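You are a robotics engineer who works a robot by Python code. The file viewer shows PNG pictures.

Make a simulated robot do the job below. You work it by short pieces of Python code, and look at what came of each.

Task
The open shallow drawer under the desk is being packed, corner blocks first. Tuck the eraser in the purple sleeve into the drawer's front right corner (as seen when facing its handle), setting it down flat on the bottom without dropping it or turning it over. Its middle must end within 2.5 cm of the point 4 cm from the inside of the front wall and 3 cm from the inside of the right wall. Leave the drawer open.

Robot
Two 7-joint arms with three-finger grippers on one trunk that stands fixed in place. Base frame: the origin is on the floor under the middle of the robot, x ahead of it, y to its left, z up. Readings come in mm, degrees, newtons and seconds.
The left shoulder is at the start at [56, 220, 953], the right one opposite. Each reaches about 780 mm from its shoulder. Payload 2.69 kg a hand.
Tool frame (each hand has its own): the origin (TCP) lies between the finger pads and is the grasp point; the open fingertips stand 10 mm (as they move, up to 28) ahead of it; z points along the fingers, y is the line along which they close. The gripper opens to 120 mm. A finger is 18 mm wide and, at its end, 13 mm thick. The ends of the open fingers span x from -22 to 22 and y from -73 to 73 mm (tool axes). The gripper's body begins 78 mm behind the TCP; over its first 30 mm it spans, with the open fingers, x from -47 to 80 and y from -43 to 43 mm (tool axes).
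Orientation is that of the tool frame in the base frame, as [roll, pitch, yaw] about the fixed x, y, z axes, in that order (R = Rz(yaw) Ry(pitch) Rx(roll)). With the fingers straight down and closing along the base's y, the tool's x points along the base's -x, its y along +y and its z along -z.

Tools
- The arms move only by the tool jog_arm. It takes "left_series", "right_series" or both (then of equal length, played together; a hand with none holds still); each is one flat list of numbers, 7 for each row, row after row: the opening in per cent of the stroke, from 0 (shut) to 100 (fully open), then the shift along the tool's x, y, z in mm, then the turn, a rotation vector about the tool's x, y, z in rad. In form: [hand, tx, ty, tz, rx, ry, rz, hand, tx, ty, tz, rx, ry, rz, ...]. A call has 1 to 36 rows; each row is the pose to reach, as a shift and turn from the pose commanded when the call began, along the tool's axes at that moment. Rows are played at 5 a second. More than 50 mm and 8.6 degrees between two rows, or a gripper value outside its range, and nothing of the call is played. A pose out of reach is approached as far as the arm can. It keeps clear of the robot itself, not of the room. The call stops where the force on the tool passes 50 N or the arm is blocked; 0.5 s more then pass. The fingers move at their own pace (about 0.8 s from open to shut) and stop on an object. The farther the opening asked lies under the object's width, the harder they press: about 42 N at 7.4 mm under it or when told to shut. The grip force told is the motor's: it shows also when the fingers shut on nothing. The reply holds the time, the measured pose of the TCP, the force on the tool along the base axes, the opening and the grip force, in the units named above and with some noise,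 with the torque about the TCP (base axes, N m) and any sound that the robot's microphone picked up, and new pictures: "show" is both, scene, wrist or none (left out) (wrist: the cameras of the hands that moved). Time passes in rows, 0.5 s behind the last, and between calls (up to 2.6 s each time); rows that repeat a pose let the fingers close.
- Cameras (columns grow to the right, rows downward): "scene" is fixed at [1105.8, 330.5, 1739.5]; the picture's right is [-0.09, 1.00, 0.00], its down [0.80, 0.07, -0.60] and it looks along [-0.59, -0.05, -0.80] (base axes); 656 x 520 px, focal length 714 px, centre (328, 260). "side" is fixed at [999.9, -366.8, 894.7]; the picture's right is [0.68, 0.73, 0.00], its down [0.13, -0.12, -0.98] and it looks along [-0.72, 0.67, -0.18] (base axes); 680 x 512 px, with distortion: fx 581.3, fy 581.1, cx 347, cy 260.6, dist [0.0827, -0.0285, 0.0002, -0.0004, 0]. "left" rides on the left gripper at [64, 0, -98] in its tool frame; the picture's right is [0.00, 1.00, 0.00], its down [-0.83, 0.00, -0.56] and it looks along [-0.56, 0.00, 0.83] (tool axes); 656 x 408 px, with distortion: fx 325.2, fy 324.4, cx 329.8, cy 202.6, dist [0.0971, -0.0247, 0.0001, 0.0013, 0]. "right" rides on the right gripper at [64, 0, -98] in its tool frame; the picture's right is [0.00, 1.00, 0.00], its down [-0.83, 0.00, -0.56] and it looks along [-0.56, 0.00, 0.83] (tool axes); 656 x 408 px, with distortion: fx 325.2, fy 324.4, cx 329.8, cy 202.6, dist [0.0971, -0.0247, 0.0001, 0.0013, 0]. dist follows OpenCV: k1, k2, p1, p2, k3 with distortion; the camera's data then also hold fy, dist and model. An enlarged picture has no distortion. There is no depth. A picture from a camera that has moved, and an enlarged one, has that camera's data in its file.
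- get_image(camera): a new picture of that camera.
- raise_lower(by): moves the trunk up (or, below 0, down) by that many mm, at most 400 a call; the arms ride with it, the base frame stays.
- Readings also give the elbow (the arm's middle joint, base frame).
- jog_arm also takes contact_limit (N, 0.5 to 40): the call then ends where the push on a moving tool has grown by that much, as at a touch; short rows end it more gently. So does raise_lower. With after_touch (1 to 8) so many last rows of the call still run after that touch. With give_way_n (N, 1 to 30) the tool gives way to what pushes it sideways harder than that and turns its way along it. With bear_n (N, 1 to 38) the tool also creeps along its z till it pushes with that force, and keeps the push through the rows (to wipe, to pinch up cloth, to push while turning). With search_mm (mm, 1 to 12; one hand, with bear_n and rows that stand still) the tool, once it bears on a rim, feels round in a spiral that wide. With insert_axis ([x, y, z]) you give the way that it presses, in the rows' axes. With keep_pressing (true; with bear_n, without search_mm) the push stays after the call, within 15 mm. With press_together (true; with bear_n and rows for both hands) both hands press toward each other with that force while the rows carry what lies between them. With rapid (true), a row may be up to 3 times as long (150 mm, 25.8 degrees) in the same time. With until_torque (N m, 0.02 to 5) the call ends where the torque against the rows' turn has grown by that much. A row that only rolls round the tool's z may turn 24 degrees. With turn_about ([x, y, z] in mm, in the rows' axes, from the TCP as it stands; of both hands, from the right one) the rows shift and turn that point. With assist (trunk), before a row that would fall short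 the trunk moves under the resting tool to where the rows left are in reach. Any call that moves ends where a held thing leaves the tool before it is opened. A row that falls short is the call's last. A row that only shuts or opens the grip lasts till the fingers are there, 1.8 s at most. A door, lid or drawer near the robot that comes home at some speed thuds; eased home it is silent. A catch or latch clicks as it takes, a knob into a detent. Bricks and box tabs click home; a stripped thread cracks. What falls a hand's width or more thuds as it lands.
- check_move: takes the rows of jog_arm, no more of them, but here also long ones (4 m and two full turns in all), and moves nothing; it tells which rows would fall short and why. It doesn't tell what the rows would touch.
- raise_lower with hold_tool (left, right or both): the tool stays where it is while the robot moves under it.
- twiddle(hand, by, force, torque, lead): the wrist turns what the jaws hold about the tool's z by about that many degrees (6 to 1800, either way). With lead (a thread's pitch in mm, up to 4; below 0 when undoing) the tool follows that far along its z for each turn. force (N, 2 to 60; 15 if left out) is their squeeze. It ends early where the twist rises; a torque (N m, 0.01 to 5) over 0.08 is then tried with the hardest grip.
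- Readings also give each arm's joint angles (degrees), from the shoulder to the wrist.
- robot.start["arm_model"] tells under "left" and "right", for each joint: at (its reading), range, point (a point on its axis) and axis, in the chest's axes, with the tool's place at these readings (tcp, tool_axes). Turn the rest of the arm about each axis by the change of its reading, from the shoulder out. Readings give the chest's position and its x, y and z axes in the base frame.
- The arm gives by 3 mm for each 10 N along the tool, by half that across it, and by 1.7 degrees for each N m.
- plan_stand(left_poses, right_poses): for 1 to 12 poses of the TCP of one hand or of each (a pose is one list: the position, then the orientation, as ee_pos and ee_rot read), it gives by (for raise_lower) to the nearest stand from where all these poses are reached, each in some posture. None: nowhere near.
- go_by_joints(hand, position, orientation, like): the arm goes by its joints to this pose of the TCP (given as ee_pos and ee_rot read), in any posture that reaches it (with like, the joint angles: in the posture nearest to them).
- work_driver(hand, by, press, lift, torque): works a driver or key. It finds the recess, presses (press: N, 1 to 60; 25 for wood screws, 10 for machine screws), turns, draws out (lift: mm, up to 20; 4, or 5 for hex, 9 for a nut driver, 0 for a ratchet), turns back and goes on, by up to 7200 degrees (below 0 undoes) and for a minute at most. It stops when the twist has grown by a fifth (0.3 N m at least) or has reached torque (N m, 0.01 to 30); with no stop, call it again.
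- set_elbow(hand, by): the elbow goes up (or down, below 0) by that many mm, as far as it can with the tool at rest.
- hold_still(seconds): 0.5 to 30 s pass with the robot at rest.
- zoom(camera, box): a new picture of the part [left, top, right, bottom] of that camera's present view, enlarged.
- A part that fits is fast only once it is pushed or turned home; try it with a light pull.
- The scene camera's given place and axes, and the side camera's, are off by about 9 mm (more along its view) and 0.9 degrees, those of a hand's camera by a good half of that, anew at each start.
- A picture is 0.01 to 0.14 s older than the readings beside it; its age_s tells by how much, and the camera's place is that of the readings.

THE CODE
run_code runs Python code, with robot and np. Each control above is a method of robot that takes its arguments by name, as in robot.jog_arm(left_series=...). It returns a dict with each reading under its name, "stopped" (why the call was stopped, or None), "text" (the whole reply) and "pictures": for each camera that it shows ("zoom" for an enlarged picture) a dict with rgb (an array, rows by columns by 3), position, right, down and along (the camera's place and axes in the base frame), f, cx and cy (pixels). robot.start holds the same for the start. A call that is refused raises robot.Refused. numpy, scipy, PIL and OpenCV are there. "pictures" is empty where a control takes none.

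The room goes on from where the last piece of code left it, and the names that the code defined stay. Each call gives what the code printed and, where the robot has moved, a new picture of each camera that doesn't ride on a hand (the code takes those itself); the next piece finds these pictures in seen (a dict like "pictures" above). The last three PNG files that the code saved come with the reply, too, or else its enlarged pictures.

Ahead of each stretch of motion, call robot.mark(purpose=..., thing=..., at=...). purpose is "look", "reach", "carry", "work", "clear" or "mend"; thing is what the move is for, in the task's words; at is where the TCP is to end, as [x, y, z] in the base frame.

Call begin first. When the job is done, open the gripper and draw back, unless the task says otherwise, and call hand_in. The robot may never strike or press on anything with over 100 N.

Request:
begin()

```text
The code runs in /workdir/runs/start0.
time: 0.0
left_ee_pos: [352.0, 439.4, 964.4]
left_ee_rot: [180.0, 0.0, -179.8]
left_ft_force: [0.3, -0.7, 0.1]
left_moment: [0.03, -0.01, 0.01]
left_grip_width: 119.8
left_gripper_force: 0.0
left_joint angles: [169.6, -11.2, -73.4, 90.4, 40.2, -87.7, -70.5]
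left_elbow: [243.7, 190.0, 1173.8]
right_ee_pos: [405.8, 19.7, 960.1]
right_ee_rot: [-180.0, 0.1, 180.0]
right_ft_force: [-0.5, -0.3, 0.2]
right_moment: [0.0, 0.0, 0.02]
right_grip_width: 120.1
right_gripper_force: 0.0
right_joint angles: [150.5, 5.4, 91.6, 73.9, 119.9, 102.5, -107.6]
right_elbow: [304.2, -217.3, 1109.9]
trunk travel left (down, up): [-325.0, 113.0]
chest position: [39.2, 0.7, 962.9]
chest axes: [[0.8792, 0.0, -0.4765], [0.0, 1.0, 0.0], [0.4765, 0.0, 0.8792]]
at 0 s; pictures: scene, side
```

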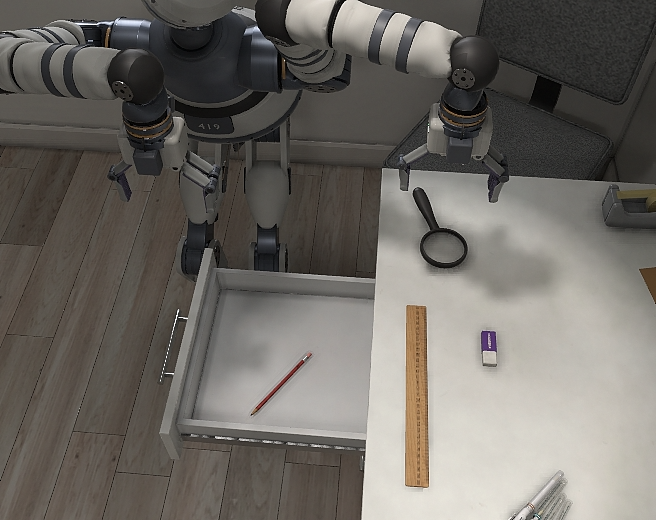

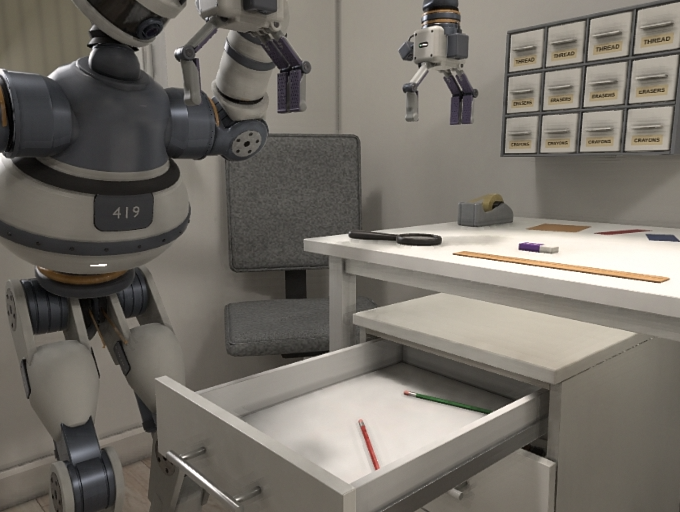

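```python
import numpy as np, cv2
from PIL import Image
print(robot.start.keys())
for k,v in robot.start['pictures'].items():
    print(k,{a:b for a,b in v.items() if a!='rgb'})
print(robot.start['arm_model'])
Z={}
def zoom(cam,box,name):
    r=robot.zoom(camera=cam,box=box)
    p=r['pictures']['zoom']; Z[name]=p
    Image.fromarray(p['rgb']).save(name+'.png')
    print(name,{a:b for a,b in p.items() if a!='rgb'},p['rgb'].shape)
    return p
zoom('scene',[440,305,540,385],'s_er')
zoom('side',[495,215,585,283],'d_er')
zoom('scene',[130,230,400,480],'s_dr')
```

```text
dict_keys(['stopped', 'text', 'time', 'left_ee_pos', 'left_ee_rot', 'left_ft_force', 'left_moment', 'left_grip_width', 'left_gripper_force', 'left_joint angles', 'left_elbow', 'right_ee_pos', 'right_ee_rot', 'right_ft_force', 'right_moment', 'right_grip_width', 'right_gripper_force', 'right_joint angles', 'right_elbow', 'trunk travel left (down, up)', 'chest position', 'chest axes', 'pictures', 'arm_model'])
scene {'position': array([1105.8,  330.5, 1739.5]), 'right': array([-0.0868,  0.9962,  0.    ]), 'down': array([ 0.7999,  0.0697, -0.5961]), 'along': array([-0.5939, -0.0518, -0.8029]), 'f': 714.3, 'cx': 328.0, 'cy': 260.0, 'age_s': 0.115}
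right {'position': array([ 342.1,   19.5, 1057.6]), 'right': array([-3.7e-03,  1.0e+00, -5.0e-04]), 'down': array([0.8305, 0.0034, 0.5569]), 'along': array([ 0.557 ,  0.0016, -0.8305]), 'f': 325.2, 'cx': 329.8, 'cy': 202.6, 'fy': 324.4, 'dist': array([ 0.0971, -0.0247,  0.0001,  0.0013,  0.    ]), 'model': 'radial', 'age_s': 0.124}
left {'position': array([ 287.6,  438.7, 1062.6]), 'right': array([0.0041, 1.    , 0.0012]), 'down': array([ 0.83  , -0.0041,  0.5577]), 'along': array([ 0.5577, -0.0012, -0.83  ]), 'f': 325.2, 'cx': 329.8, 'cy': 202.6, 'fy': 324.4, 'dist': array([ 0.0971, -0.0247,  0.0001,  0.0013,  0.    ]), 'model': 'radial', 'age_s': 0.13}
side {'position': array([ 999.9, -366.8,  894.7]), 'right': array([0.6818, 0.7316, 0.    ]), 'down': array([ 0.1285, -0.1198, -0.9844]), 'along': array([-0.7202,  0.6712, -0.1757]), 'f': 581.3, 'cx': 347.0, 'cy': 260.6, 'fy': 581.1, 'dist': array([ 0.0827, -0.0285,  0.0002, -0.0004,  0.    ]), 'model': 'radial', 'age_s': 0.118}
{'left': {'at': [169.6, -11.16, -73.43, 90.42, 40.17, -87.69, -70.48], 'range': [[-66.0, 170.0], [-23.0, 147.0], [-147.0, 147.0], [2.0, 144.0], [-164.0, 164.0], [-115.0, 115.0], [-172.0, 172.0]], 'point': [[20.0, 154.2, 0.0], [20.0, 220.2, 0.0], [35.5, 203.3, 84.3], [80.5, 190.5, 284.7], [112.5, 266.2, 322.7], [169.6, 438.3, 345.4], [195.9, 438.3, 297.0]], 'axis': [[0.0, -1.0, 0.0], [-0.9836, 0.0, 0.1806], [-0.1772, 0.1936, -0.965], [-0.9327, 0.2798, 0.2274], [-0.3127, -0.9417, -0.1239], [0.8285, -0.3343, 0.4493], [-0.4767, -0.0001, 0.879]], 'slides': [False, False, False, False, False, False, False], 'tcp': [274.7, 438.3, 151.6], 'tool_axes': [[-0.879, 0.0002, -0.4767], [0.0001, 1.0, 0.0002], [0.4767, 0.0001, -0.879]]}, 'right': {'at': [150.55, 5.38, 91.61, 73.94, 119.93, 102.52, -107.61], 'range':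 [[-66.0, 170.0], [-23.0, 147.0], [-147.0, 147.0], [2.0, 144.0], [-164.0, 164.0], [-115.0, 115.0], [-172.0, 172.0]], 'point': [[20.0, -154.2, 0.0], [20.0, -220.2, 0.0], [62.8, -228.4, 75.7], [163.2, -219.4, 255.1], [189.8, -149.7, 306.5], [218.3, 20.4, 367.1], [244.6, 20.4, 318.8]], 'axis': [[0.0, -1.0, 0.0], [0.8707, 0.0, -0.4917], [0.4896, -0.0938, 0.8669], [-0.8717, -0.028, 0.4892], [0.1562, 0.9304, 0.3316], [-0.8375, 0.3027, -0.4549], [0.4774, 0.0001, -0.8787]], 'slides': [False, False, False, False, False, False, False], 'tcp': [323.5, 20.4, 173.5], 'tool_axes': [[-0.8787, 0.0002, -0.4774], [0.0001, 1.0, 0.0002], [0.4774, 0.0001, -0.8787]]}}
s_er {'position': array([1105.8,  330.5, 1739.5]), 'right': array([-0.0868,  0.9962,  0.    ]), 'down': array([ 0.7999,  0.0697, -0.5961]), 'along': array([-0.5939, -0.0518, -0.8029]), 'f': 4643.2, 'cx': -725.0, 'cy': -292.5, 'age_s': 0.115} (520, 656, 3)
d_er {'position': array([ 999.9, -366.8,  894.7]), 'right': array([0.6818, 0.7316, 0.    ]), 'down': array([ 0.1285, -0.1198, -0.9844]), 'along': array([-0.7202,  0.6712, -0.1757]), 'f': 4411.6, 'cx': -1110.7, 'cy': 344.3, 'age_s': 0.118} (513, 680, 3)
s_dr {'position': array([1105.8,  330.5, 1739.5]), 'right': array([-0.0868,  0.9962,  0.    ]), 'down': array([ 0.7999,  0.0697, -0.5961]), 'along': array([-0.5939, -0.0518, -0.8029]), 'f': 1485.8, 'cx': 459.0, 'cy': 62.4, 'age_s': 0.115} (520, 656, 3)
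at 0 s; pictures: s_er.png, d_er.png, s_dr.png
```

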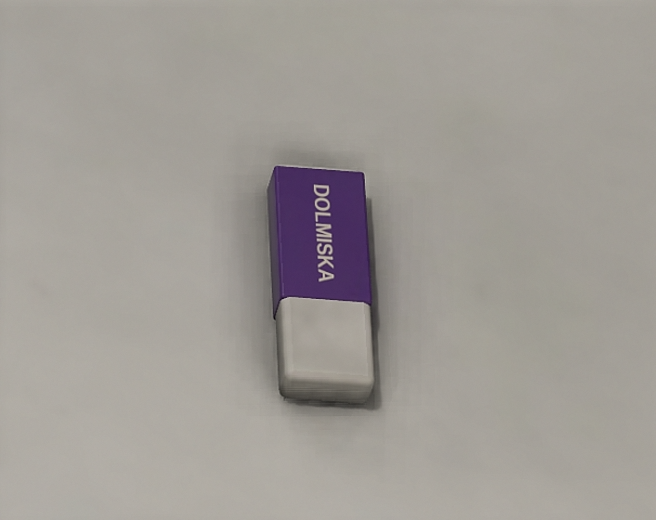

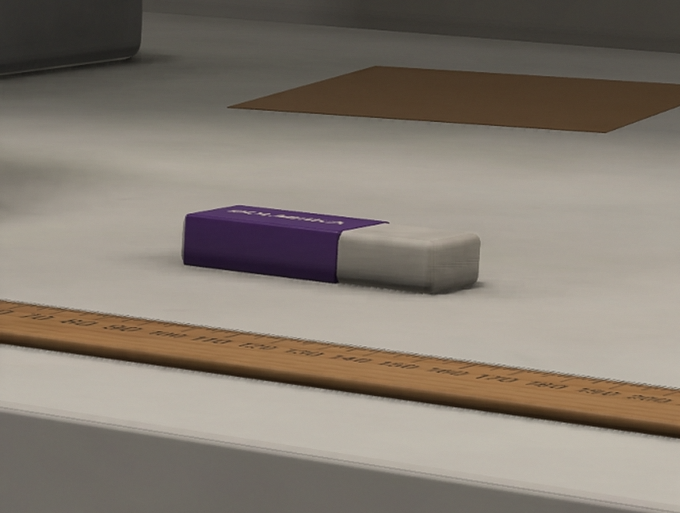

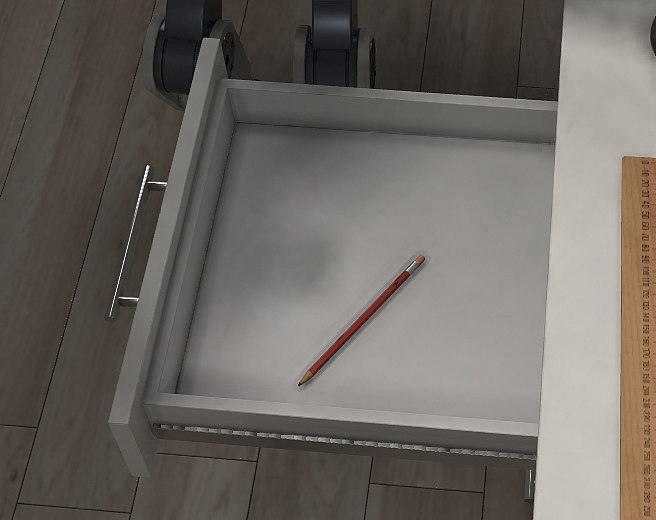

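```python
zoom('side',[140,310,580,512],'d_dr')
for c in ['left','right']:
    r=robot.get_image(camera=c); p=r['pictures'][c]; Z[c+'0']=p
    Image.fromarray(p['rgb']).resize((1312,816),Image.LANCZOS).save(c+'0.png')
```

```text
d_dr {'position': array([ 999.9, -366.8,  894.7]), 'right': array([0.6818, 0.7316, 0.    ]), 'down': array([ 0.1285, -0.1198, -0.9844]), 'along': array([-0.7202,  0.6712, -0.1757]), 'f': 908.8, 'cx': 320.1, 'cy': 111.4, 'age_s': 0.118} (513, 680, 3)
at 0 s; pictures: d_dr.png, left0.png, right0.png
```

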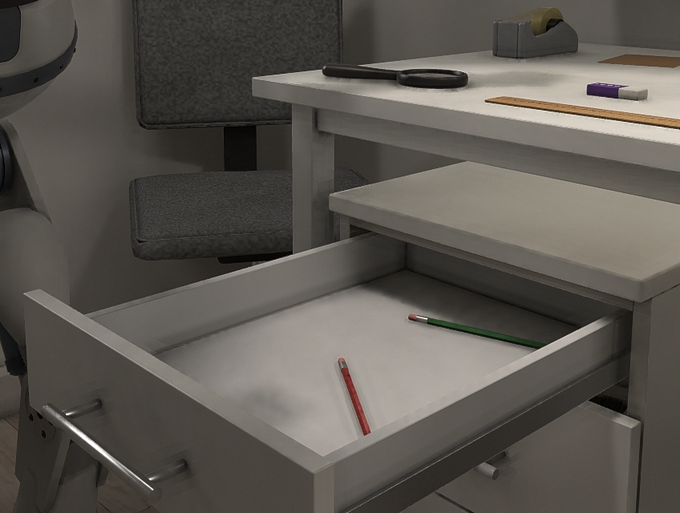

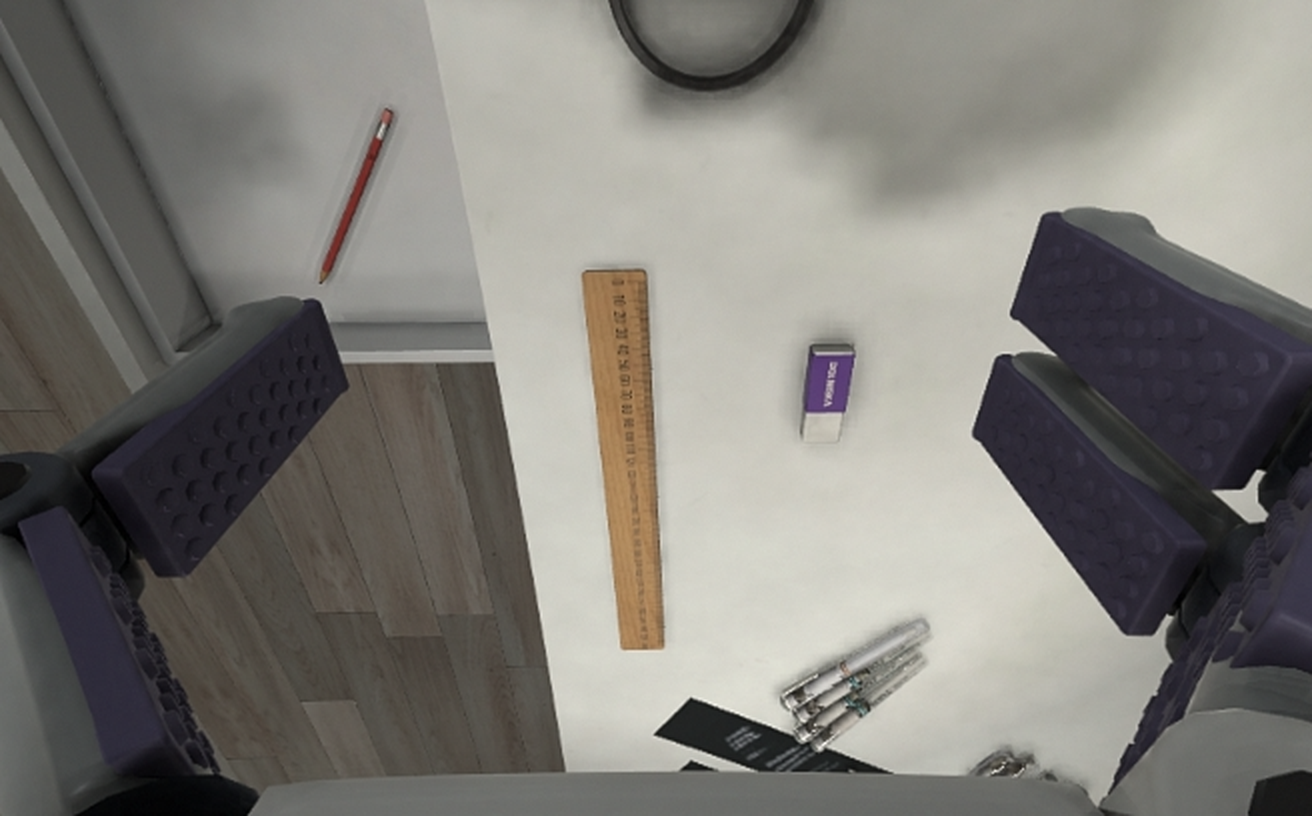

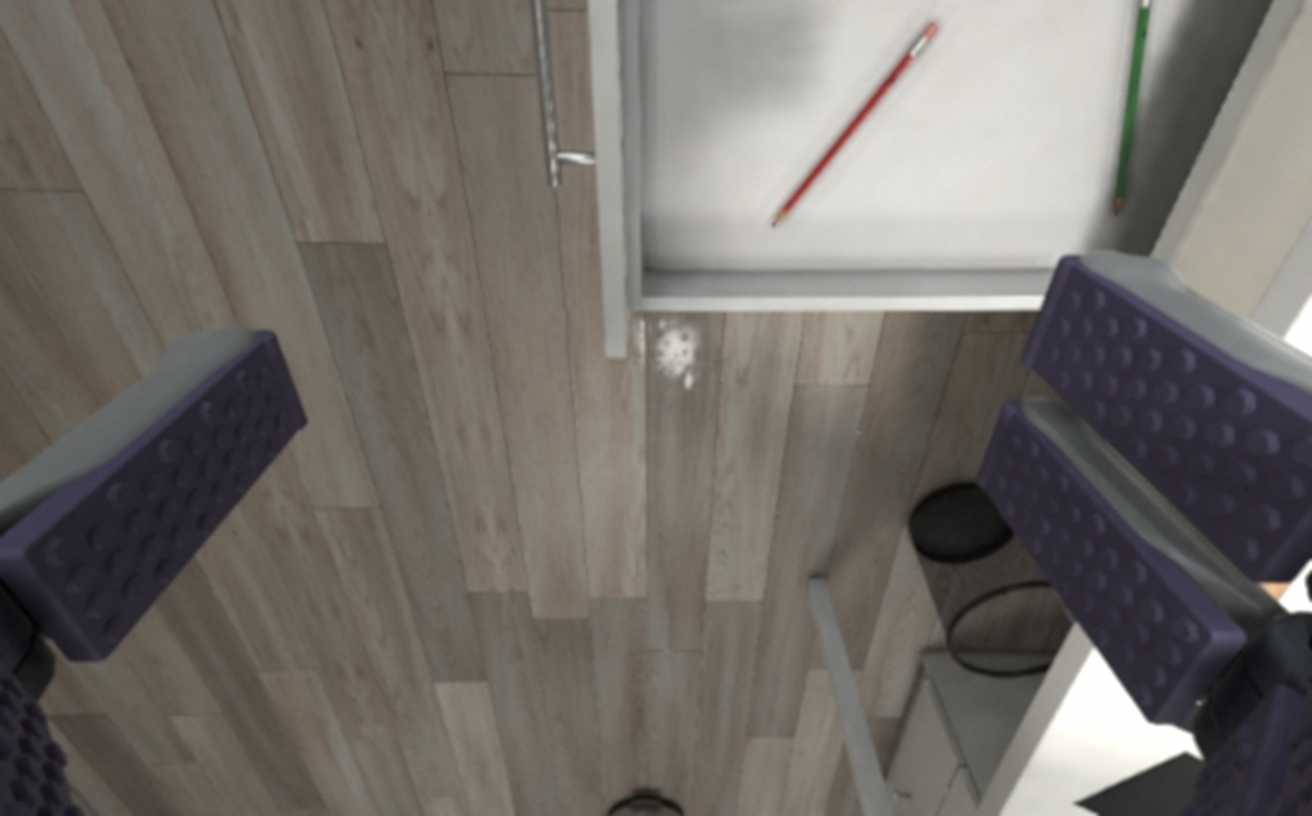

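```python
zoom('left',[360,160,470,230],'l_er')
zoom('right',[280,80,440,190],'r_co')
zoom('scene',[150,380,270,475],'s_co')
```

```text
l_er {'position': array([ 287.6,  438.7, 1062.6]), 'right': array([0.0041, 1.    , 0.0012]), 'down': array([ 0.83  , -0.0041,  0.5577]), 'along': array([ 0.5577, -0.0012, -0.83  ]), 'f': 1911.4, 'cx': -165.2, 'cy': 250.2, 'age_s': 0.13} (412, 656, 3)
r_co {'position': array([ 342.1,   19.5, 1057.6]), 'right': array([-3.7e-03,  1.0e+00, -5.0e-04]), 'down': array([0.8305, 0.0034, 0.5569]), 'along': array([ 0.557 ,  0.0016, -0.8305]), 'f': 1231.2, 'cx': 215.9, 'cy': 458.9, 'age_s': 0.124} (412, 656, 3)
s_co {'position': array([1105.8,  330.5, 1739.5]), 'right': array([-0.0868,  0.9962,  0.    ]), 'down': array([ 0.7999,  0.0697, -0.5961]), 'along': array([-0.5939, -0.0518, -0.8029]), 'f': 3905.1, 'cx': 973.1, 'cy': -655.7, 'age_s': 0.115} (520, 656, 3)
at 0 s; pictures: l_er.png, r_co.png, s_co.png
```

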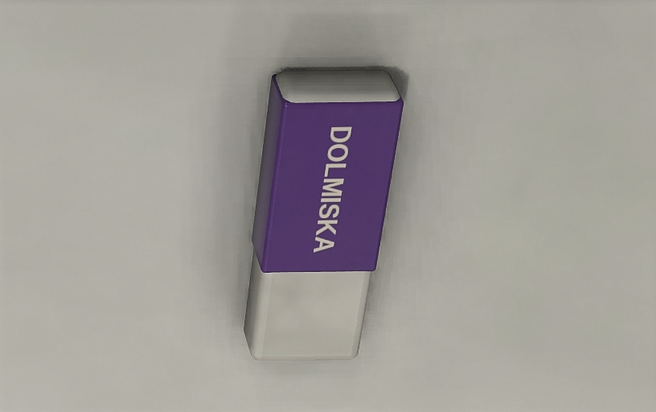

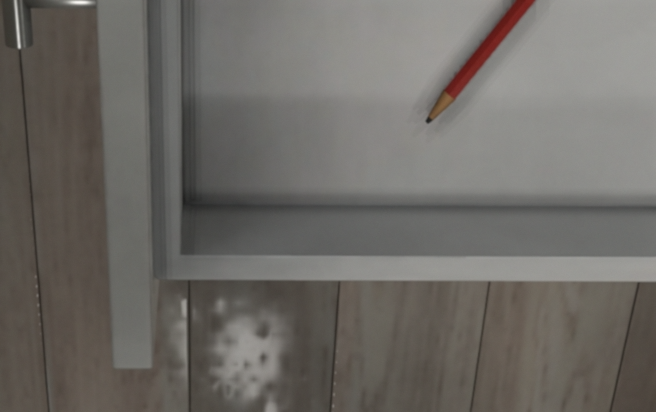

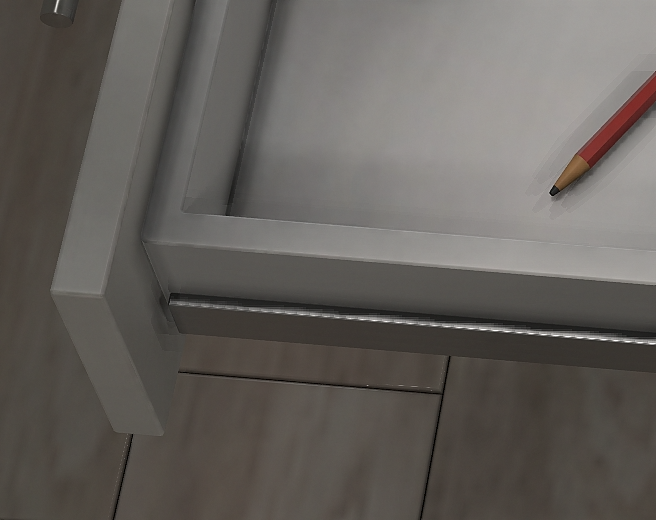

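```python
zoom('left',[40,40,240,200],'l_co')
zoom('side',[300,400,440,512],'d_co')
zoom('scene',[180,240,330,370],'s_co2')
```

```text
l_co {'position': array([ 287.6,  438.7, 1062.6]), 'right': array([0.0041, 1.    , 0.0012]), 'down': array([ 0.83  , -0.0041,  0.5577]), 'along': array([ 0.5577, -0.0012, -0.83  ]), 'f': 856.7, 'cx': 805.6, 'cy': 418.1, 'age_s': 0.13} (412, 656, 3)
d_co {'position': array([ 999.9, -366.8,  894.7]), 'right': array([0.6818, 0.7316, 0.    ]), 'down': array([ 0.1285, -0.1198, -0.9844]), 'along': array([-0.7202,  0.6712, -0.1757]), 'f': 2727.3, 'cx': 232.7, 'cy': -650.1, 'age_s': 0.118} (513, 680, 3)
s_co2 {'position': array([1105.8,  330.5, 1739.5]), 'right': array([-0.0868,  0.9962,  0.    ]), 'down': array([ 0.7999,  0.0697, -0.5961]), 'along': array([-0.5939, -0.0518, -0.8029]), 'f': 2857.4, 'cx': 620.0, 'cy': 80.0, 'age_s': 0.115} (520, 656, 3)
at 0 s; pictures: l_co.png, d_co.png, s_co2.png
```

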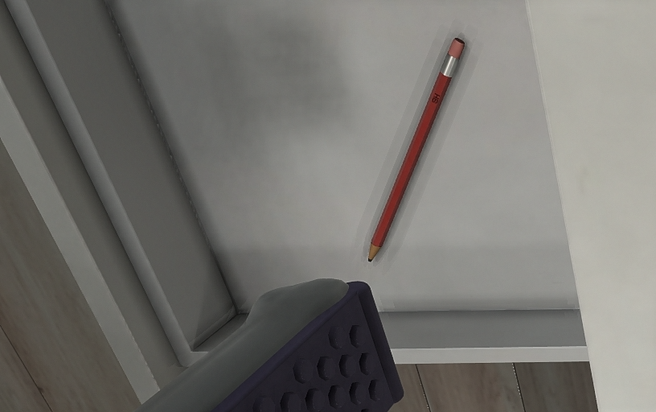

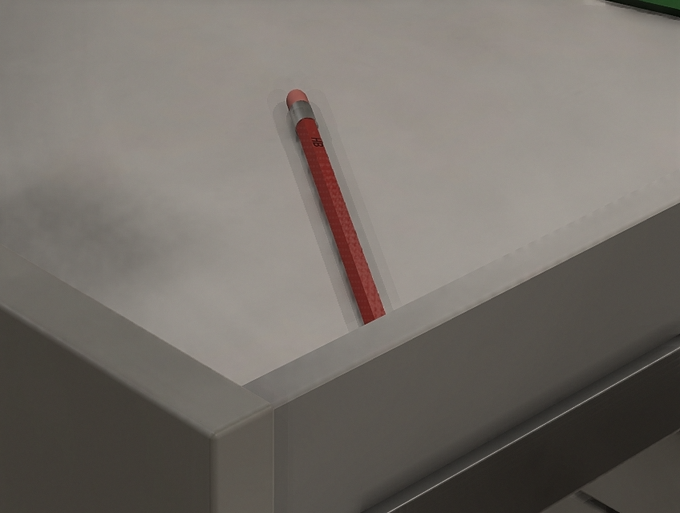

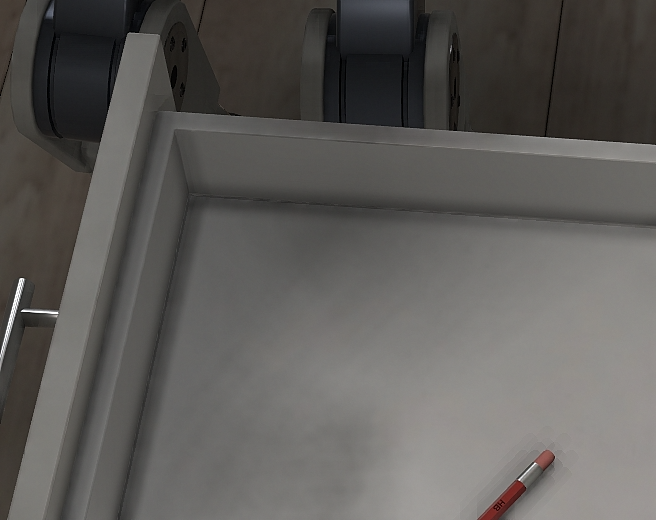

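```python
def ray(p,u,v):
    if 'dist' in p:
        K=np.array([[p['f'],0,p['cx']],[0,p.get('fy',p['f']),p['cy']],[0,0,1]])
        x,y=cv2.undistortPoints(np.array([[[u,v]]],float),K,np.array(p['dist']))[0,0]
    else:
        x,y=(u-p['cx'])/p['f'],(v-p['cy'])/p['f']
    d=np.array(p['along'])+x*np.array(p['right'])+y*np.array(p['down'])
    return np.array(p['position'],float),d/np.linalg.norm(d)
def tri(obs):
    A=np.zeros((3,3));b=np.zeros(3);R=[]
    for n,u,v in obs:
        o,d=ray(Z[n],u,v);M=np.eye(3)-np.outer(d,d);A+=M;b+=M@o;R.append((o,M))
    X=np.linalg.solve(A,b)
    return X.round(1),[round(float(np.linalg.norm(M@(X-o))),1) for o,M in R]
def onz(n,u,v,z):
    o,d=ray(Z[n],u,v);return (o+d*(z-o[2])/d[2]).round(1)
Z['scene0']=robot.start['pictures']['scene'];Z['side0']=robot.start['pictures']['side']
P={
'sl_near_-y':[('s_er',275,167),('d_er',187,214),('l_er',285,101)],
'sl_near_+y':[('s_er',364,173),('d_er',240,206),('l_er',402,101)],
'sl_far_-y':[('s_er',282,297),('d_er',341,231),('l_er',263,271)],
'sl_far_+y':[('s_er',370,303),('d_er',388,222),('l_er',376,270)],
'sl_far_-y_bot':[('s_er',274,319),('d_er',337,283),('l_er',252,243)],
'sl_near_-y_bot':[('s_er',267,189),('d_er',184,264),('l_er',273,76)],
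'pen_tip':[('s_co',551,195),('r_co',428,122),('l_co',369,261)],
'pen_end':[('s_co2',551,453),('d_co',295,92),('l_co',460,40),('right0',934/2,24/2)],
'co_top_in':[('s_co',183,211),('r_co',181,254),('l_co',192,351)],
'co_bot_in':[('r_co',185,205),('l_co',238,313)],
'panel_top_out':[('s_co',52,291),('r_co',114,368),('d_co',214,436)],
'panel_top_in':[('s_co',104,294),('r_co',151,368),('d_co',272,406)],
'panel_near_out':[('s_co2',128,33),('d_dr',24,292)],
'panel_near_in':[('s_co2',159,35),('d_dr',40,289)],
'ruler0':[('scene0',406.5,305.5),('left0',582/2,271/2),('d_dr',485,101)],
}
for k,o in P.items(): print(k,*tri(o))
```

```text
sl_near_-y [476.8 527.1 739.9] [8.8, 7.9, 5.9]
sl_near_+y [476.9 549.6 739.8] [8.5, 7.7, 5.8]
sl_far_-y [515.5 527.  740.9] [8.1, 7.5, 5.1]
sl_far_+y [515.  549.3 740.8] [8.3, 7.5, 4.8]
sl_far_-y_bot [515.6 526.9 729.7] [8.0, 7.2, 4.7]
sl_near_-y_bot [477.  526.9 728.9] [8.6, 7.6, 5.6]
pen_tip [542.5 124.5 469.5] [10.1, 3.6, 8.9]
pen_end [392.8 227.5 482.3] [16.7, 9.2, 6.5, 8.3]
co_top_in [585.    9.6 527.4] [12.5, 6.1, 7.5]
co_bot_in [582.3   4.8 473.9] [1.8, 1.8]
panel_top_out [624.5 -16.2 566.2] [15.2, 10.6, 9.3]
panel_top_in [624.4   0.7 566. ] [14.9, 10.4, 9.3]
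panel_near_out [222.2  -9.7 570.7] [11.7, 11.7]
panel_near_in [221.2   6.5 569.2] [11.4, 11.4]
ruler0 [431.1 401.1 730.5] [10.7, 8.5, 7.5]
at 0 s; pictures: none, as the robot has not moved
```

```python
zoom('side',[380,10,510,135],'d_lg')
zoom('scene',[385,100,525,215],'s_lg')
zoom('side',[165,0,325,125],'d_rg')
```

```text
d_lg {'position': array([ 999.9, -366.8,  894.7]), 'right': array([0.6818, 0.7316, 0.    ]), 'down': array([ 0.1285, -0.1198, -0.9844]), 'along': array([-0.7202,  0.6712, -0.1757]), 'f': 2431.0, 'cx': -66.0, 'cy': 1033.7, 'age_s': 0.118} (513, 680, 3)
s_lg {'position': array([1105.8,  330.5, 1739.5]), 'right': array([-0.0868,  0.9962,  0.    ]), 'down': array([ 0.7999,  0.0697, -0.5961]), 'along': array([-0.5939, -0.0518, -0.8029]), 'f': 3230.1, 'cx': -246.3, 'cy': 723.5, 'age_s': 0.115} (520, 656, 3)
d_rg {'position': array([ 999.9, -366.8,  894.7]), 'right': array([0.6818, 0.7316, 0.    ]), 'down': array([ 0.1285, -0.1198, -0.9844]), 'along': array([-0.7202,  0.6712, -0.1757]), 'f': 2429.4, 'cx': 760.8, 'cy': 1073.3, 'age_s': 0.118} (513, 680, 3)
at 0 s; pictures: d_lg.png, s_lg.png, d_rg.png
```

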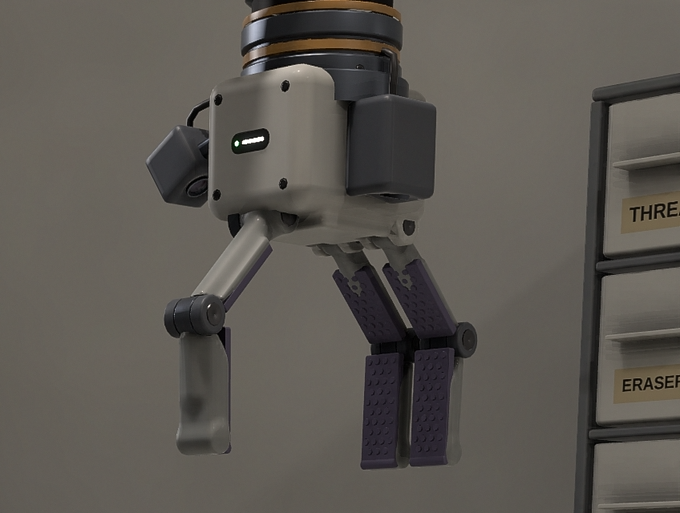

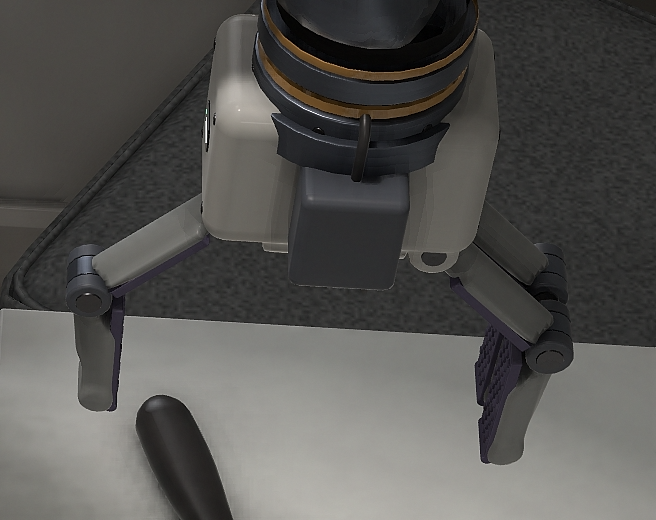

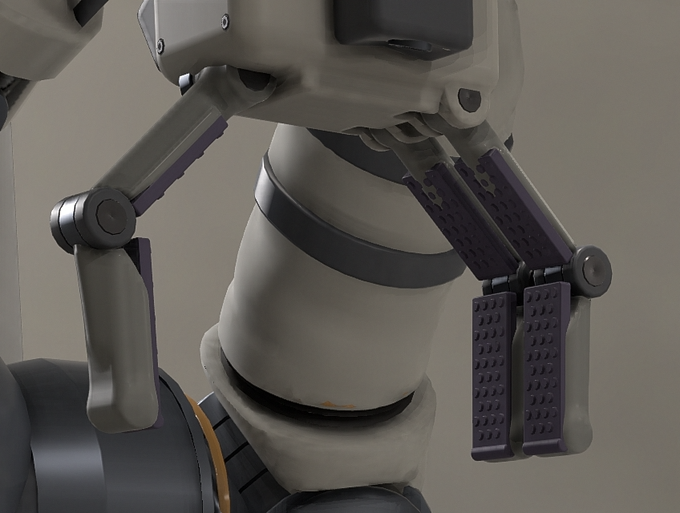

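```python
zoom('scene',[95,110,235,225],'s_rg')
zoom('scene',[350,160,500,330],'s_mg')
zoom('side',[295,205,505,300],'d_mg')
```

```text
s_rg {'position': array([1105.8,  330.5, 1739.5]), 'right': array([-0.0868,  0.9962,  0.    ]), 'down': array([ 0.7999,  0.0697, -0.5961]), 'along': array([-0.5939, -0.0518, -0.8029]), 'f': 3230.1, 'cx': 1065.0, 'cy': 678.3, 'age_s': 0.115} (520, 656, 3)
s_mg {'position': array([1105.8,  330.5, 1739.5]), 'right': array([-0.0868,  0.9962,  0.    ]), 'down': array([ 0.7999,  0.0697, -0.5961]), 'along': array([-0.5939, -0.0518, -0.8029]), 'f': 2185.1, 'cx': 31.3, 'cy': 305.9, 'age_s': 0.115} (520, 656, 3)
d_mg {'position': array([ 999.9, -366.8,  894.7]), 'right': array([0.6818, 0.7316, 0.    ]), 'down': array([ 0.1285, -0.1198, -0.9844]), 'along': array([-0.7202,  0.6712, -0.1757]), 'f': 1890.8, 'cx': 168.9, 'cy': 282.9, 'age_s': 0.118} (513, 680, 3)
at 0 s; pictures: s_rg.png, s_mg.png, d_mg.png
```

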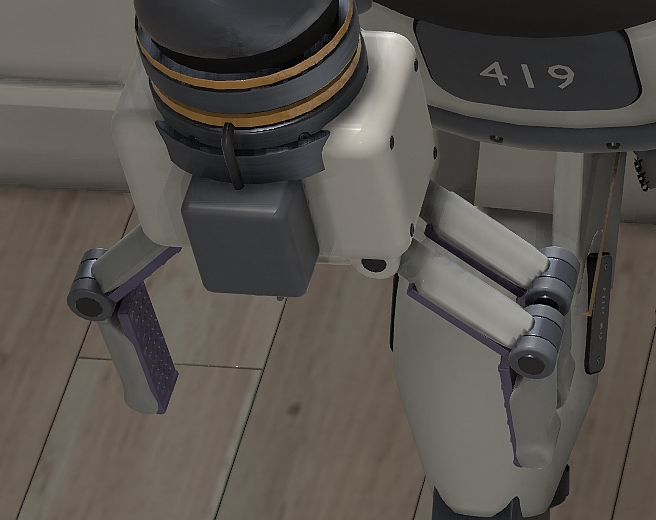

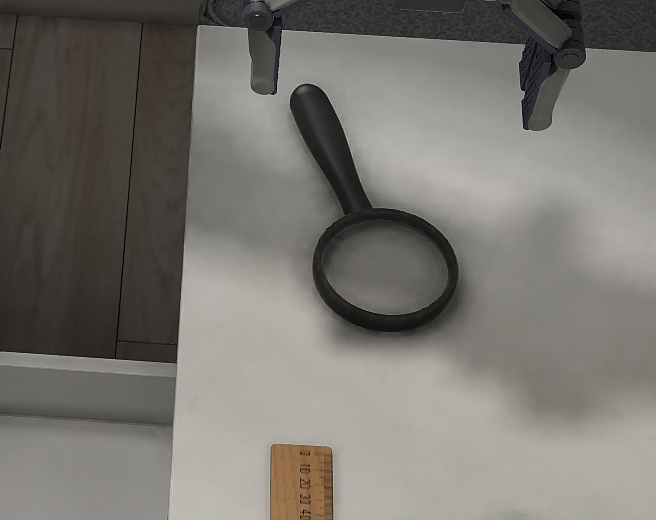

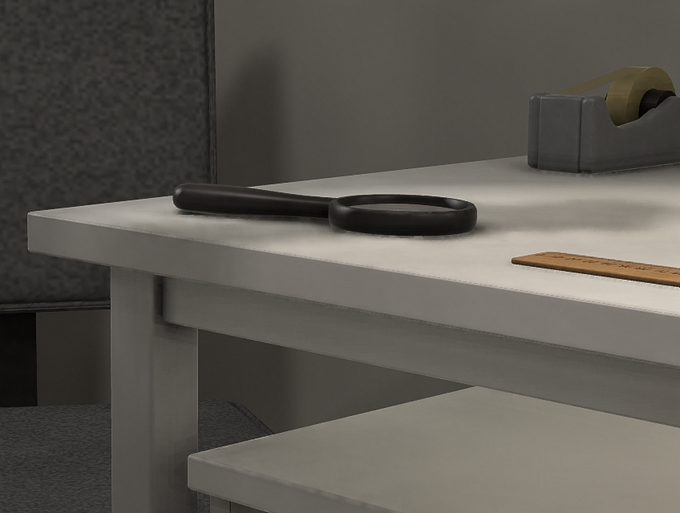

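```python
zoom('left',[100,120,230,220],'l_f1')
zoom('left',[450,90,620,240],'l_f2')
zoom('left',[270,0,420,170],'l_ru')
```

```text
l_f1 {'position': array([ 287.6,  438.7, 1062.6]), 'right': array([0.0041, 1.    , 0.0012]), 'down': array([ 0.83  , -0.0041,  0.5577]), 'along': array([ 0.5577, -0.0012, -0.83  ]), 'f': 1352.8, 'cx': 993.8, 'cy': 339.6, 'age_s': 0.13} (412, 656, 3)
l_f2 {'position': array([ 287.6,  438.7, 1062.6]), 'right': array([0.0041, 1.    , 0.0012]), 'down': array([ 0.83  , -0.0041,  0.5577]), 'along': array([ 0.5577, -0.0012, -0.83  ]), 'f': 908.6, 'cx': -218.4, 'cy': 308.2, 'age_s': 0.13} (412, 656, 3)
l_ru {'position': array([ 287.6,  438.7, 1062.6]), 'right': array([0.0041, 1.    , 0.0012]), 'down': array([ 0.83  , -0.0041,  0.5577]), 'along': array([ 0.5577, -0.0012, -0.83  ]), 'f': 814.8, 'cx': 290.6, 'cy': 492.8, 'age_s': 0.13} (412, 656, 3)
at 0 s; pictures: l_f1.png, l_f2.png, l_ru.png
```

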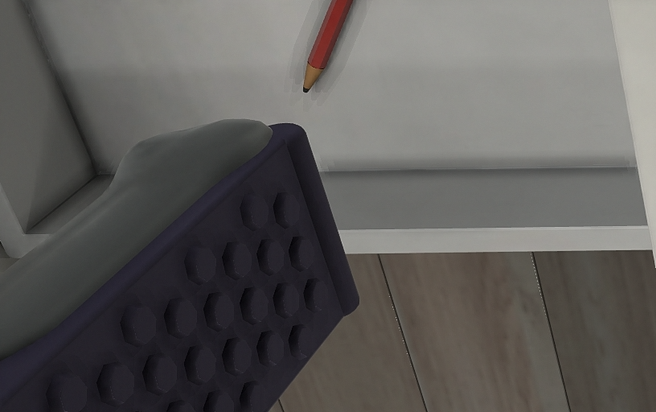

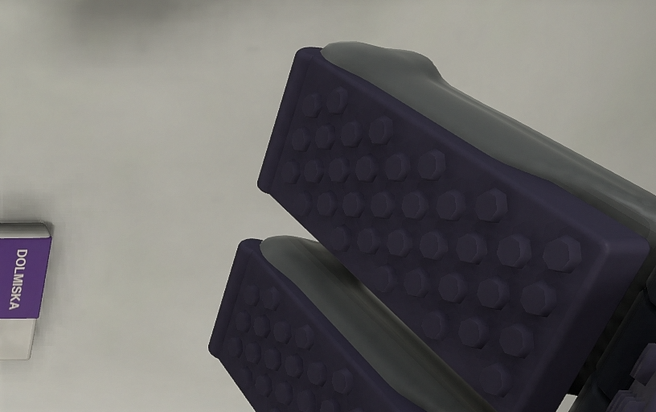

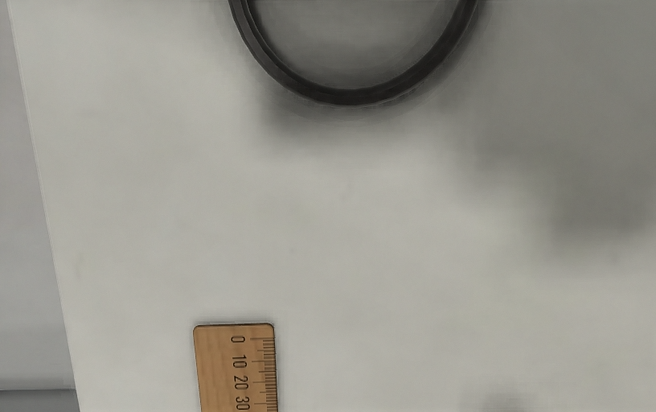

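```python
from scipy.spatial.transform import Rotation as Rot
from scipy.optimize import least_squares
def Rm(e): return Rot.from_euler('xyz',e,degrees=True).as_matrix()
st=robot.start
HP={'L':(np.array(st['left_ee_pos']),Rm(st['left_ee_rot'])),'R':(np.array(st['right_ee_pos']),Rm(st['right_ee_rot']))}
def camof(n): return {'s_':0,'sc':0,'d_':1,'si':1,'l_':2,'le':2,'r_':3,'ri':3}[n[:2]]
def cam(n,c):
    p=Z[n];k=camof(n);Rc=np.array([p['right'],p['down'],p['along']]).T
    U,_,V=np.linalg.svd(Rc);Rc=U@V
    return np.array(p['position'])+Rc@c[k,:3], Rc@Rot.from_rotvec(np.radians(c[k,3:])).as_matrix()
def nrm(n,u,v):
    p=Z[n]
    if 'dist' in p:
        K=np.array([[p['f'],0,p['cx']],[0,p.get('fy',p['f']),p['cy']],[0,0,1]])
        return cv2.undistortPoints(np.array([[[u,v]]],float),K,np.array(p['dist']))[0,0]
    return np.array([(u-p['cx'])/p['f'],(v-p['cy'])/p['f']])
TP={ # tool-frame points: prior, sigma, obs
'A':([-21.5,60,9.5],1,[('L','d_lg',446,464),('R','d_rg',561,455),('L','s_lg',484,461),('R','s_rg',517,466),('L','l_f2',208,352),('R','right0',489,239)]),
'B':([21.5,60,9.5],1,[('L','d_lg',361,468),('R','d_rg',473,459),('L','l_f2',298,48),('R','right0',531,129)]),
'C':([-8.5,-60,9.5],1,[('L','d_lg',230,452),('R','d_rg',158,425),('L','s_lg',115,410),('R','s_rg',165,413),('L','l_f1',360,307),('R','right0',153,211)]),
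'D':([8.5,-60,9.5],1,[('R','s_rg',179,373),('L','l_f1',302,125),('R','right0',136.5,166.5)]),
'K1':([-10,-68,-40],20,[('L','d_lg',214,315),('R','d_rg',112,216),('L','s_lg',88,301),('R','s_rg',88,308)]),
'K2':([-23,68,-40],20,[('L','d_lg',468,340),('R','d_rg',597,269),('L','s_lg',549,360),('R','s_rg',532,366)]),
'K3':([-25,30,-80],20,[('L','d_lg',409,227),('R','d_rg',469,100),('L','s_lg',433,259),('R','s_rg',374,265)]),
}
P['ruler0']=[('s_mg',271,445),('l_ru',194,326),('d_mg',512,260)]
P['desk_co']=[('s_mg',198,26),('d_mg',28,213)]
P['pen_tip'].append(('l_f1',305,92))
P['near_top_in']=[('s_co2',174,129)]
P['near_bot_in']=[('s_co2',190,194)]
def BA(extra=None,verbose=True):
    pk=list(P);tk=list(TP)
    X0=[]
    for k in pk:
        X0.append(tri(P[k])[0] if len(P[k])>1 else onz(*P[k][0],500))
    x0=np.concatenate([np.zeros(24),np.ravel(X0),np.ravel([TP[k][0] for k in tk])])
    def unpack(x):
        c=x[:24].reshape(4,6);X=dict(zip(pk,x[24:24+3*len(pk)].reshape(-1,3)));T=dict(zip(tk,x[24+3*len(pk):].reshape(-1,3)));return c,X,T
    N={}
    def rep(n,u,v,W,c):
        if (n,u,v) not in N: N[(n,u,v)]=nrm(n,u,v)
        o,R=cam(n,c);q=R.T@(W-o)
        s=np.hypot(1.5/Z[n]['f'],0.5/np.linalg.norm(q))
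        return (q[:2]/q[2]-N[(n,u,v)])/s
    def f(x):
        c,X,T=unpack(x);r=[]
        for k in range(4):
            s=1 if k<2 else .6
            r+=list(c[k,:3]/(np.array([5,5,9])*s))+list(c[k,3:]/(0.6*s))
        for k in pk:
            for n,u,v in P[k]: r+=list(rep(n,u,v,X[k],c))
        for k in tk:
            r+=list((T[k]-TP[k][0])/TP[k][1])
            for h,n,u,v in TP[k][2]: r+=list(rep(n,u,v,HP[h][0]+HP[h][1]@T[k],c))
        def same(a,b,i,off=0,s=.7): r.append((X[a][i]-X[b][i]-off)/s)
        same('desk_co','sl_far_-y_bot',2);same('desk_co','sl_near_-y_bot',2);same('ruler0','desk_co',2,3,1.5)
        same('panel_top_out','panel_near_out',2);same('panel_top_in','panel_near_in',2)
        same('pen_tip','co_bot_in',2,3.5,1.5);same('pen_end','co_bot_in',2,4.5,1.5)
        same('co_top_in','co_bot_in',0);same('co_top_in','co_bot_in',1)
        same('near_top_in','co_top_in',2);same('near_bot_in','co_bot_in',2)
        if extra: r+=extra(c,X,T)
        return np.array(r)
    s=least_squares(f,x0,loss='soft_l1',x_scale='jac')
    c,X,T=unpack(s.x)
    if verbose:
        print('cost',s.cost,len(s.fun));print(c.round(2))
        cov=np.linalg.inv(s.jac.T@s.jac);sd=np.sqrt(np.diag(cov));_,sX,_=unpack(sd)
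        for k in pk: print(k,X[k].round(1),sX[k].round(1),[round(float(np.linalg.norm(rep(n,u,v,X[k],c))),1) for n,u,v in P[k]])
        for k in tk: print(k,T[k].round(1),[round(float(np.linalg.norm(rep(n,u,v,HP[h][0]+HP[h][1]@T[k],c))),1) for h,n,u,v in TP[k][2]])
    return c,X,T
C,X,T=BA()
```

```text
cost 24.47596038141512 214
[[ -4.47  -1.26 -15.12   0.97  -0.25   0.08]
 [  3.32   4.8   -4.9    0.4   -0.61  -0.06]
 [  0.86   5.25   4.06   0.15  -0.66   0.51]
 [ -0.12  -3.02  11.84  -0.27   0.49   0.2 ]]
sl_near_-y [470.9 519.3 750.2] [1. 1. 1.] [0.5, 0.6, 0.5]
sl_near_+y [471.1 541.3 750.1] [1.  1.  0.9] [0.2, 0.4, 0.5]
sl_far_-y [509.1 519.3 750.4] [1. 1. 1.] [0.2, 0.5, 0.5]
sl_far_+y [508.7 541.1 750.4] [1. 1. 1.] [0.7, 0.5, 0.6]
sl_far_-y_bot [509.2 519.1 739.1] [1.  1.  0.9] [0.4, 0.2, 0.5]
sl_near_-y_bot [471.1 519.1 739.1] [1.  1.  0.9] [0.3, 0.1, 0.4]
pen_tip [534.9 122.2 493. ] [1.5 1.2 1.7] [0.3, 0.7, 0.3, 0.3]
pen_end [390. 222. 494.] [1.5 1.3 1.3] [0.3, 0.6, 0.7, 1.0]
co_top_in [576.    9.7 546.6] [1.5 1.2 1.7] [0.1, 0.5, 0.3]
co_bot_in [576.1  10.  489.6] [1.6 1.3 1.7] [0.7, 0.2]
panel_top_out [618.5 -20.  572.4] [1.5 1.1 1.3] [0.4, 0.2, 0.2]
panel_top_in [618.2  -3.3 572.3] [1.4 1.1 1.3] [0.7, 0.7, 0.2]
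panel_near_out [201.9 -19.8 572.6] [2.3 1.6 1.4] [0.3, 0.7]
panel_near_in [201.7  -3.4 572.4] [2.3 1.6 1.4] [0.3, 0.4]
ruler0 [425.2 395.7 740.7] [1.1 1.  1. ] [0.6, 0.7, 0.7]
desk_co [100.8 341.  738.8] [2.  1.6 1. ] [0.1, 0.9]
near_top_in [243.2   8.8 546.6] [2.4 1.7 1.8] [0.0]
near_bot_in [244.7  10.5 489.6] [2.5 1.8 1.8] [0.0]
A [-22.1  60.9   9.7] [1.0, 2.0, 0.9, 0.6, 1.5, 0.4]
B [21.8 60.8  9.6] [0.3, 0.2, 0.7, 0.4]
C [ -8.6 -61.    9.3] [0.5, 1.6, 0.1, 0.1, 0.7, 0.2]
D [  9.4 -60.7   9.2] [0.3, 0.6, 0.5]
K1 [-10.2 -73.9 -41.7] [0.7, 0.7, 0.9, 0.5]
K2 [-23.9  73.2 -41.8] [0.8, 0.8, 0.5, 0.4]
K3 [-23.6  29.6 -82.7] [0.2, 0.2, 0.3, 0.2]
at 0 s; pictures: none, as the robot has not moved
```

```python
def onzc(n,u,v,z,c=None):
    o,R=cam(n,C if c is None else c);d=R@np.append(nrm(n,u,v),1);return (o+d*(z-o[2])/d[2]).round(1)
print('white end top',onzc('l_er',255,359,749.5),onzc('l_er',356,358,749.5),'bottom',onzc('s_er',283,399,739.5),onzc('s_er',370,404,739.5))
R0=Rm([180,0,180])
def rows_from(p0,Rc,pts):
    out=[]
    for g,p,R in pts:
        out+=[float(g)]+list(map(float,Rc.T@(np.array(p)-p0)))+list(map(float,Rot.from_matrix(Rc.T@R).as_rotvec()))
    return out
p0,Rc=HP['L']
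pts=[(50,[501.5,530,830],R0),(50,[501.5,530,770],R0),(50,[501.5,530,830],R0),(50,[515,300,830],R0),(50,[530,150,760],R0),(50,[538,60,640],R0),(50,[538,58,520],R0)]
r=robot.check_move(left_series=rows_from(p0,Rc,pts));print(r['text'])
r=robot.plan_stand(left_poses=[list(p)+[180,0,180] for g,p,R in pts]);print(r['text'])
```

```text
white end top [531.2 520.1 749.5] [531.3 540.7 749.5] bottom [531.8 520.3 739.5] [531.4 541.6 739.5]
left hand would fall short: row 5 (row 5: the arm would meet the robot's body; short by 154.0 mm and 0.0 degrees; another posture of the arm reaches the last pose; with assist the robot looks for a place from which the rows are in reach)
by: None
at 0 s; pictures: scene, side
```

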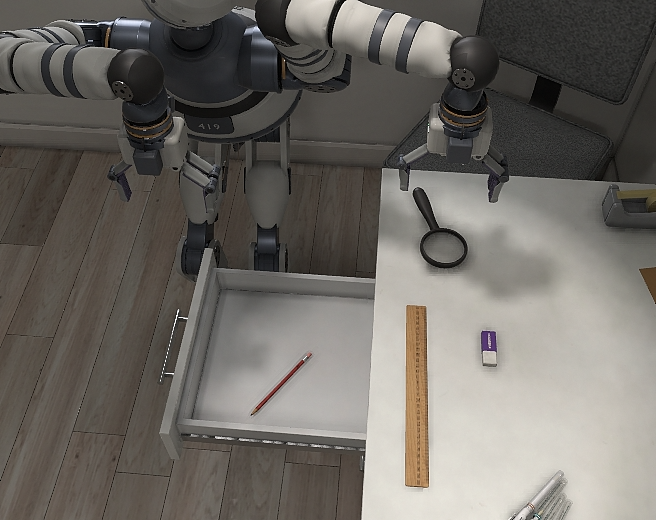

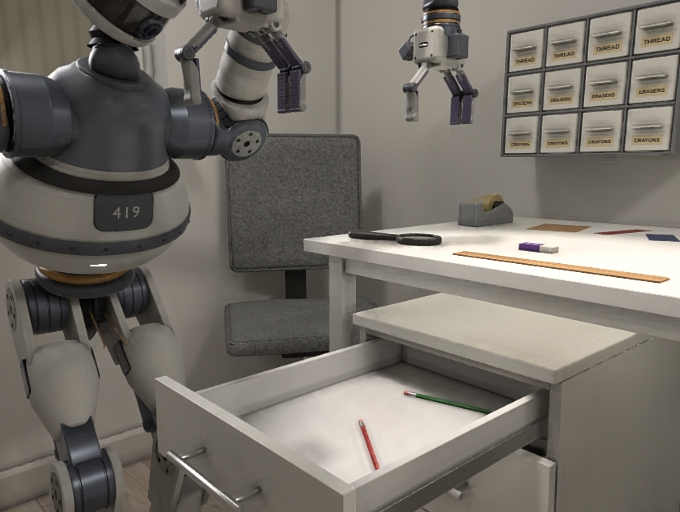

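```python
pR,RR=HP['R']
def chk(pts,rp=None):
    kw=dict(left_series=rows_from(p0,Rc,pts))
    if rp is not None: kw['right_series']=rows_from(pR,RR,[(100,rp,RR)]*len(pts))
    print(robot.check_move(**kw)['text'])
base=[(50,[501.5,530,830],R0),(50,[501.5,530,770],R0),(50,[501.5,530,820],R0)]
A=base+[(50,[515,300,820],R0),(50,[530,150,760],R0),(50,[538,60,640],R0),(50,[538,58,520],R0)]
B=base+[(50,[515,290,820],R0),(50,[520,250,780],R0),(50,[525,220,680],R0),(50,[530,150,630],R0),(50,[538,58,610],R0),(50,[538,58,520],R0)]
print('A, right aside');chk(A,[380,-180,960])
print('B');chk(B)
print('B right aside');chk(B,[380,-180,960])
for p in [[501.5,530,770],[501.5,530,830],[538,58,520],[538,58,620],[515,300,820]]:
    print(p,robot.plan_stand(left_poses=[p+[180,0,180]])['text'])
```

```text
A, right aside
left hand would fall short: row 5 (row 5: the arm would meet the robot's body; short by 132.0 mm and 0.0 degrees; another posture of the arm reaches the last pose; with assist the robot looks for a place from which the rows are in reach)
B
left hand would fall short: row 4 (row 4: the arm would meet the robot's body; short by 8.0 mm and 0.0 degrees; another posture of the arm reaches the last pose; with assist the robot looks for a place from which the rows are in reach)
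B right aside
left hand would fall short: row 4 (row 4: the arm would meet the robot's body; short by 8.0 mm and 0.0 degrees; another posture of the arm reaches the last pose; with assist the robot looks for a place from which the rows are in reach)
[501.5, 530, 770] by: None
[501.5, 530, 830] by: None
[538, 58, 520] by: -200.0
[538, 58, 620] by: -100.0
[515, 300, 820] by: 0.0
at 0 s; pictures: scene, side
```

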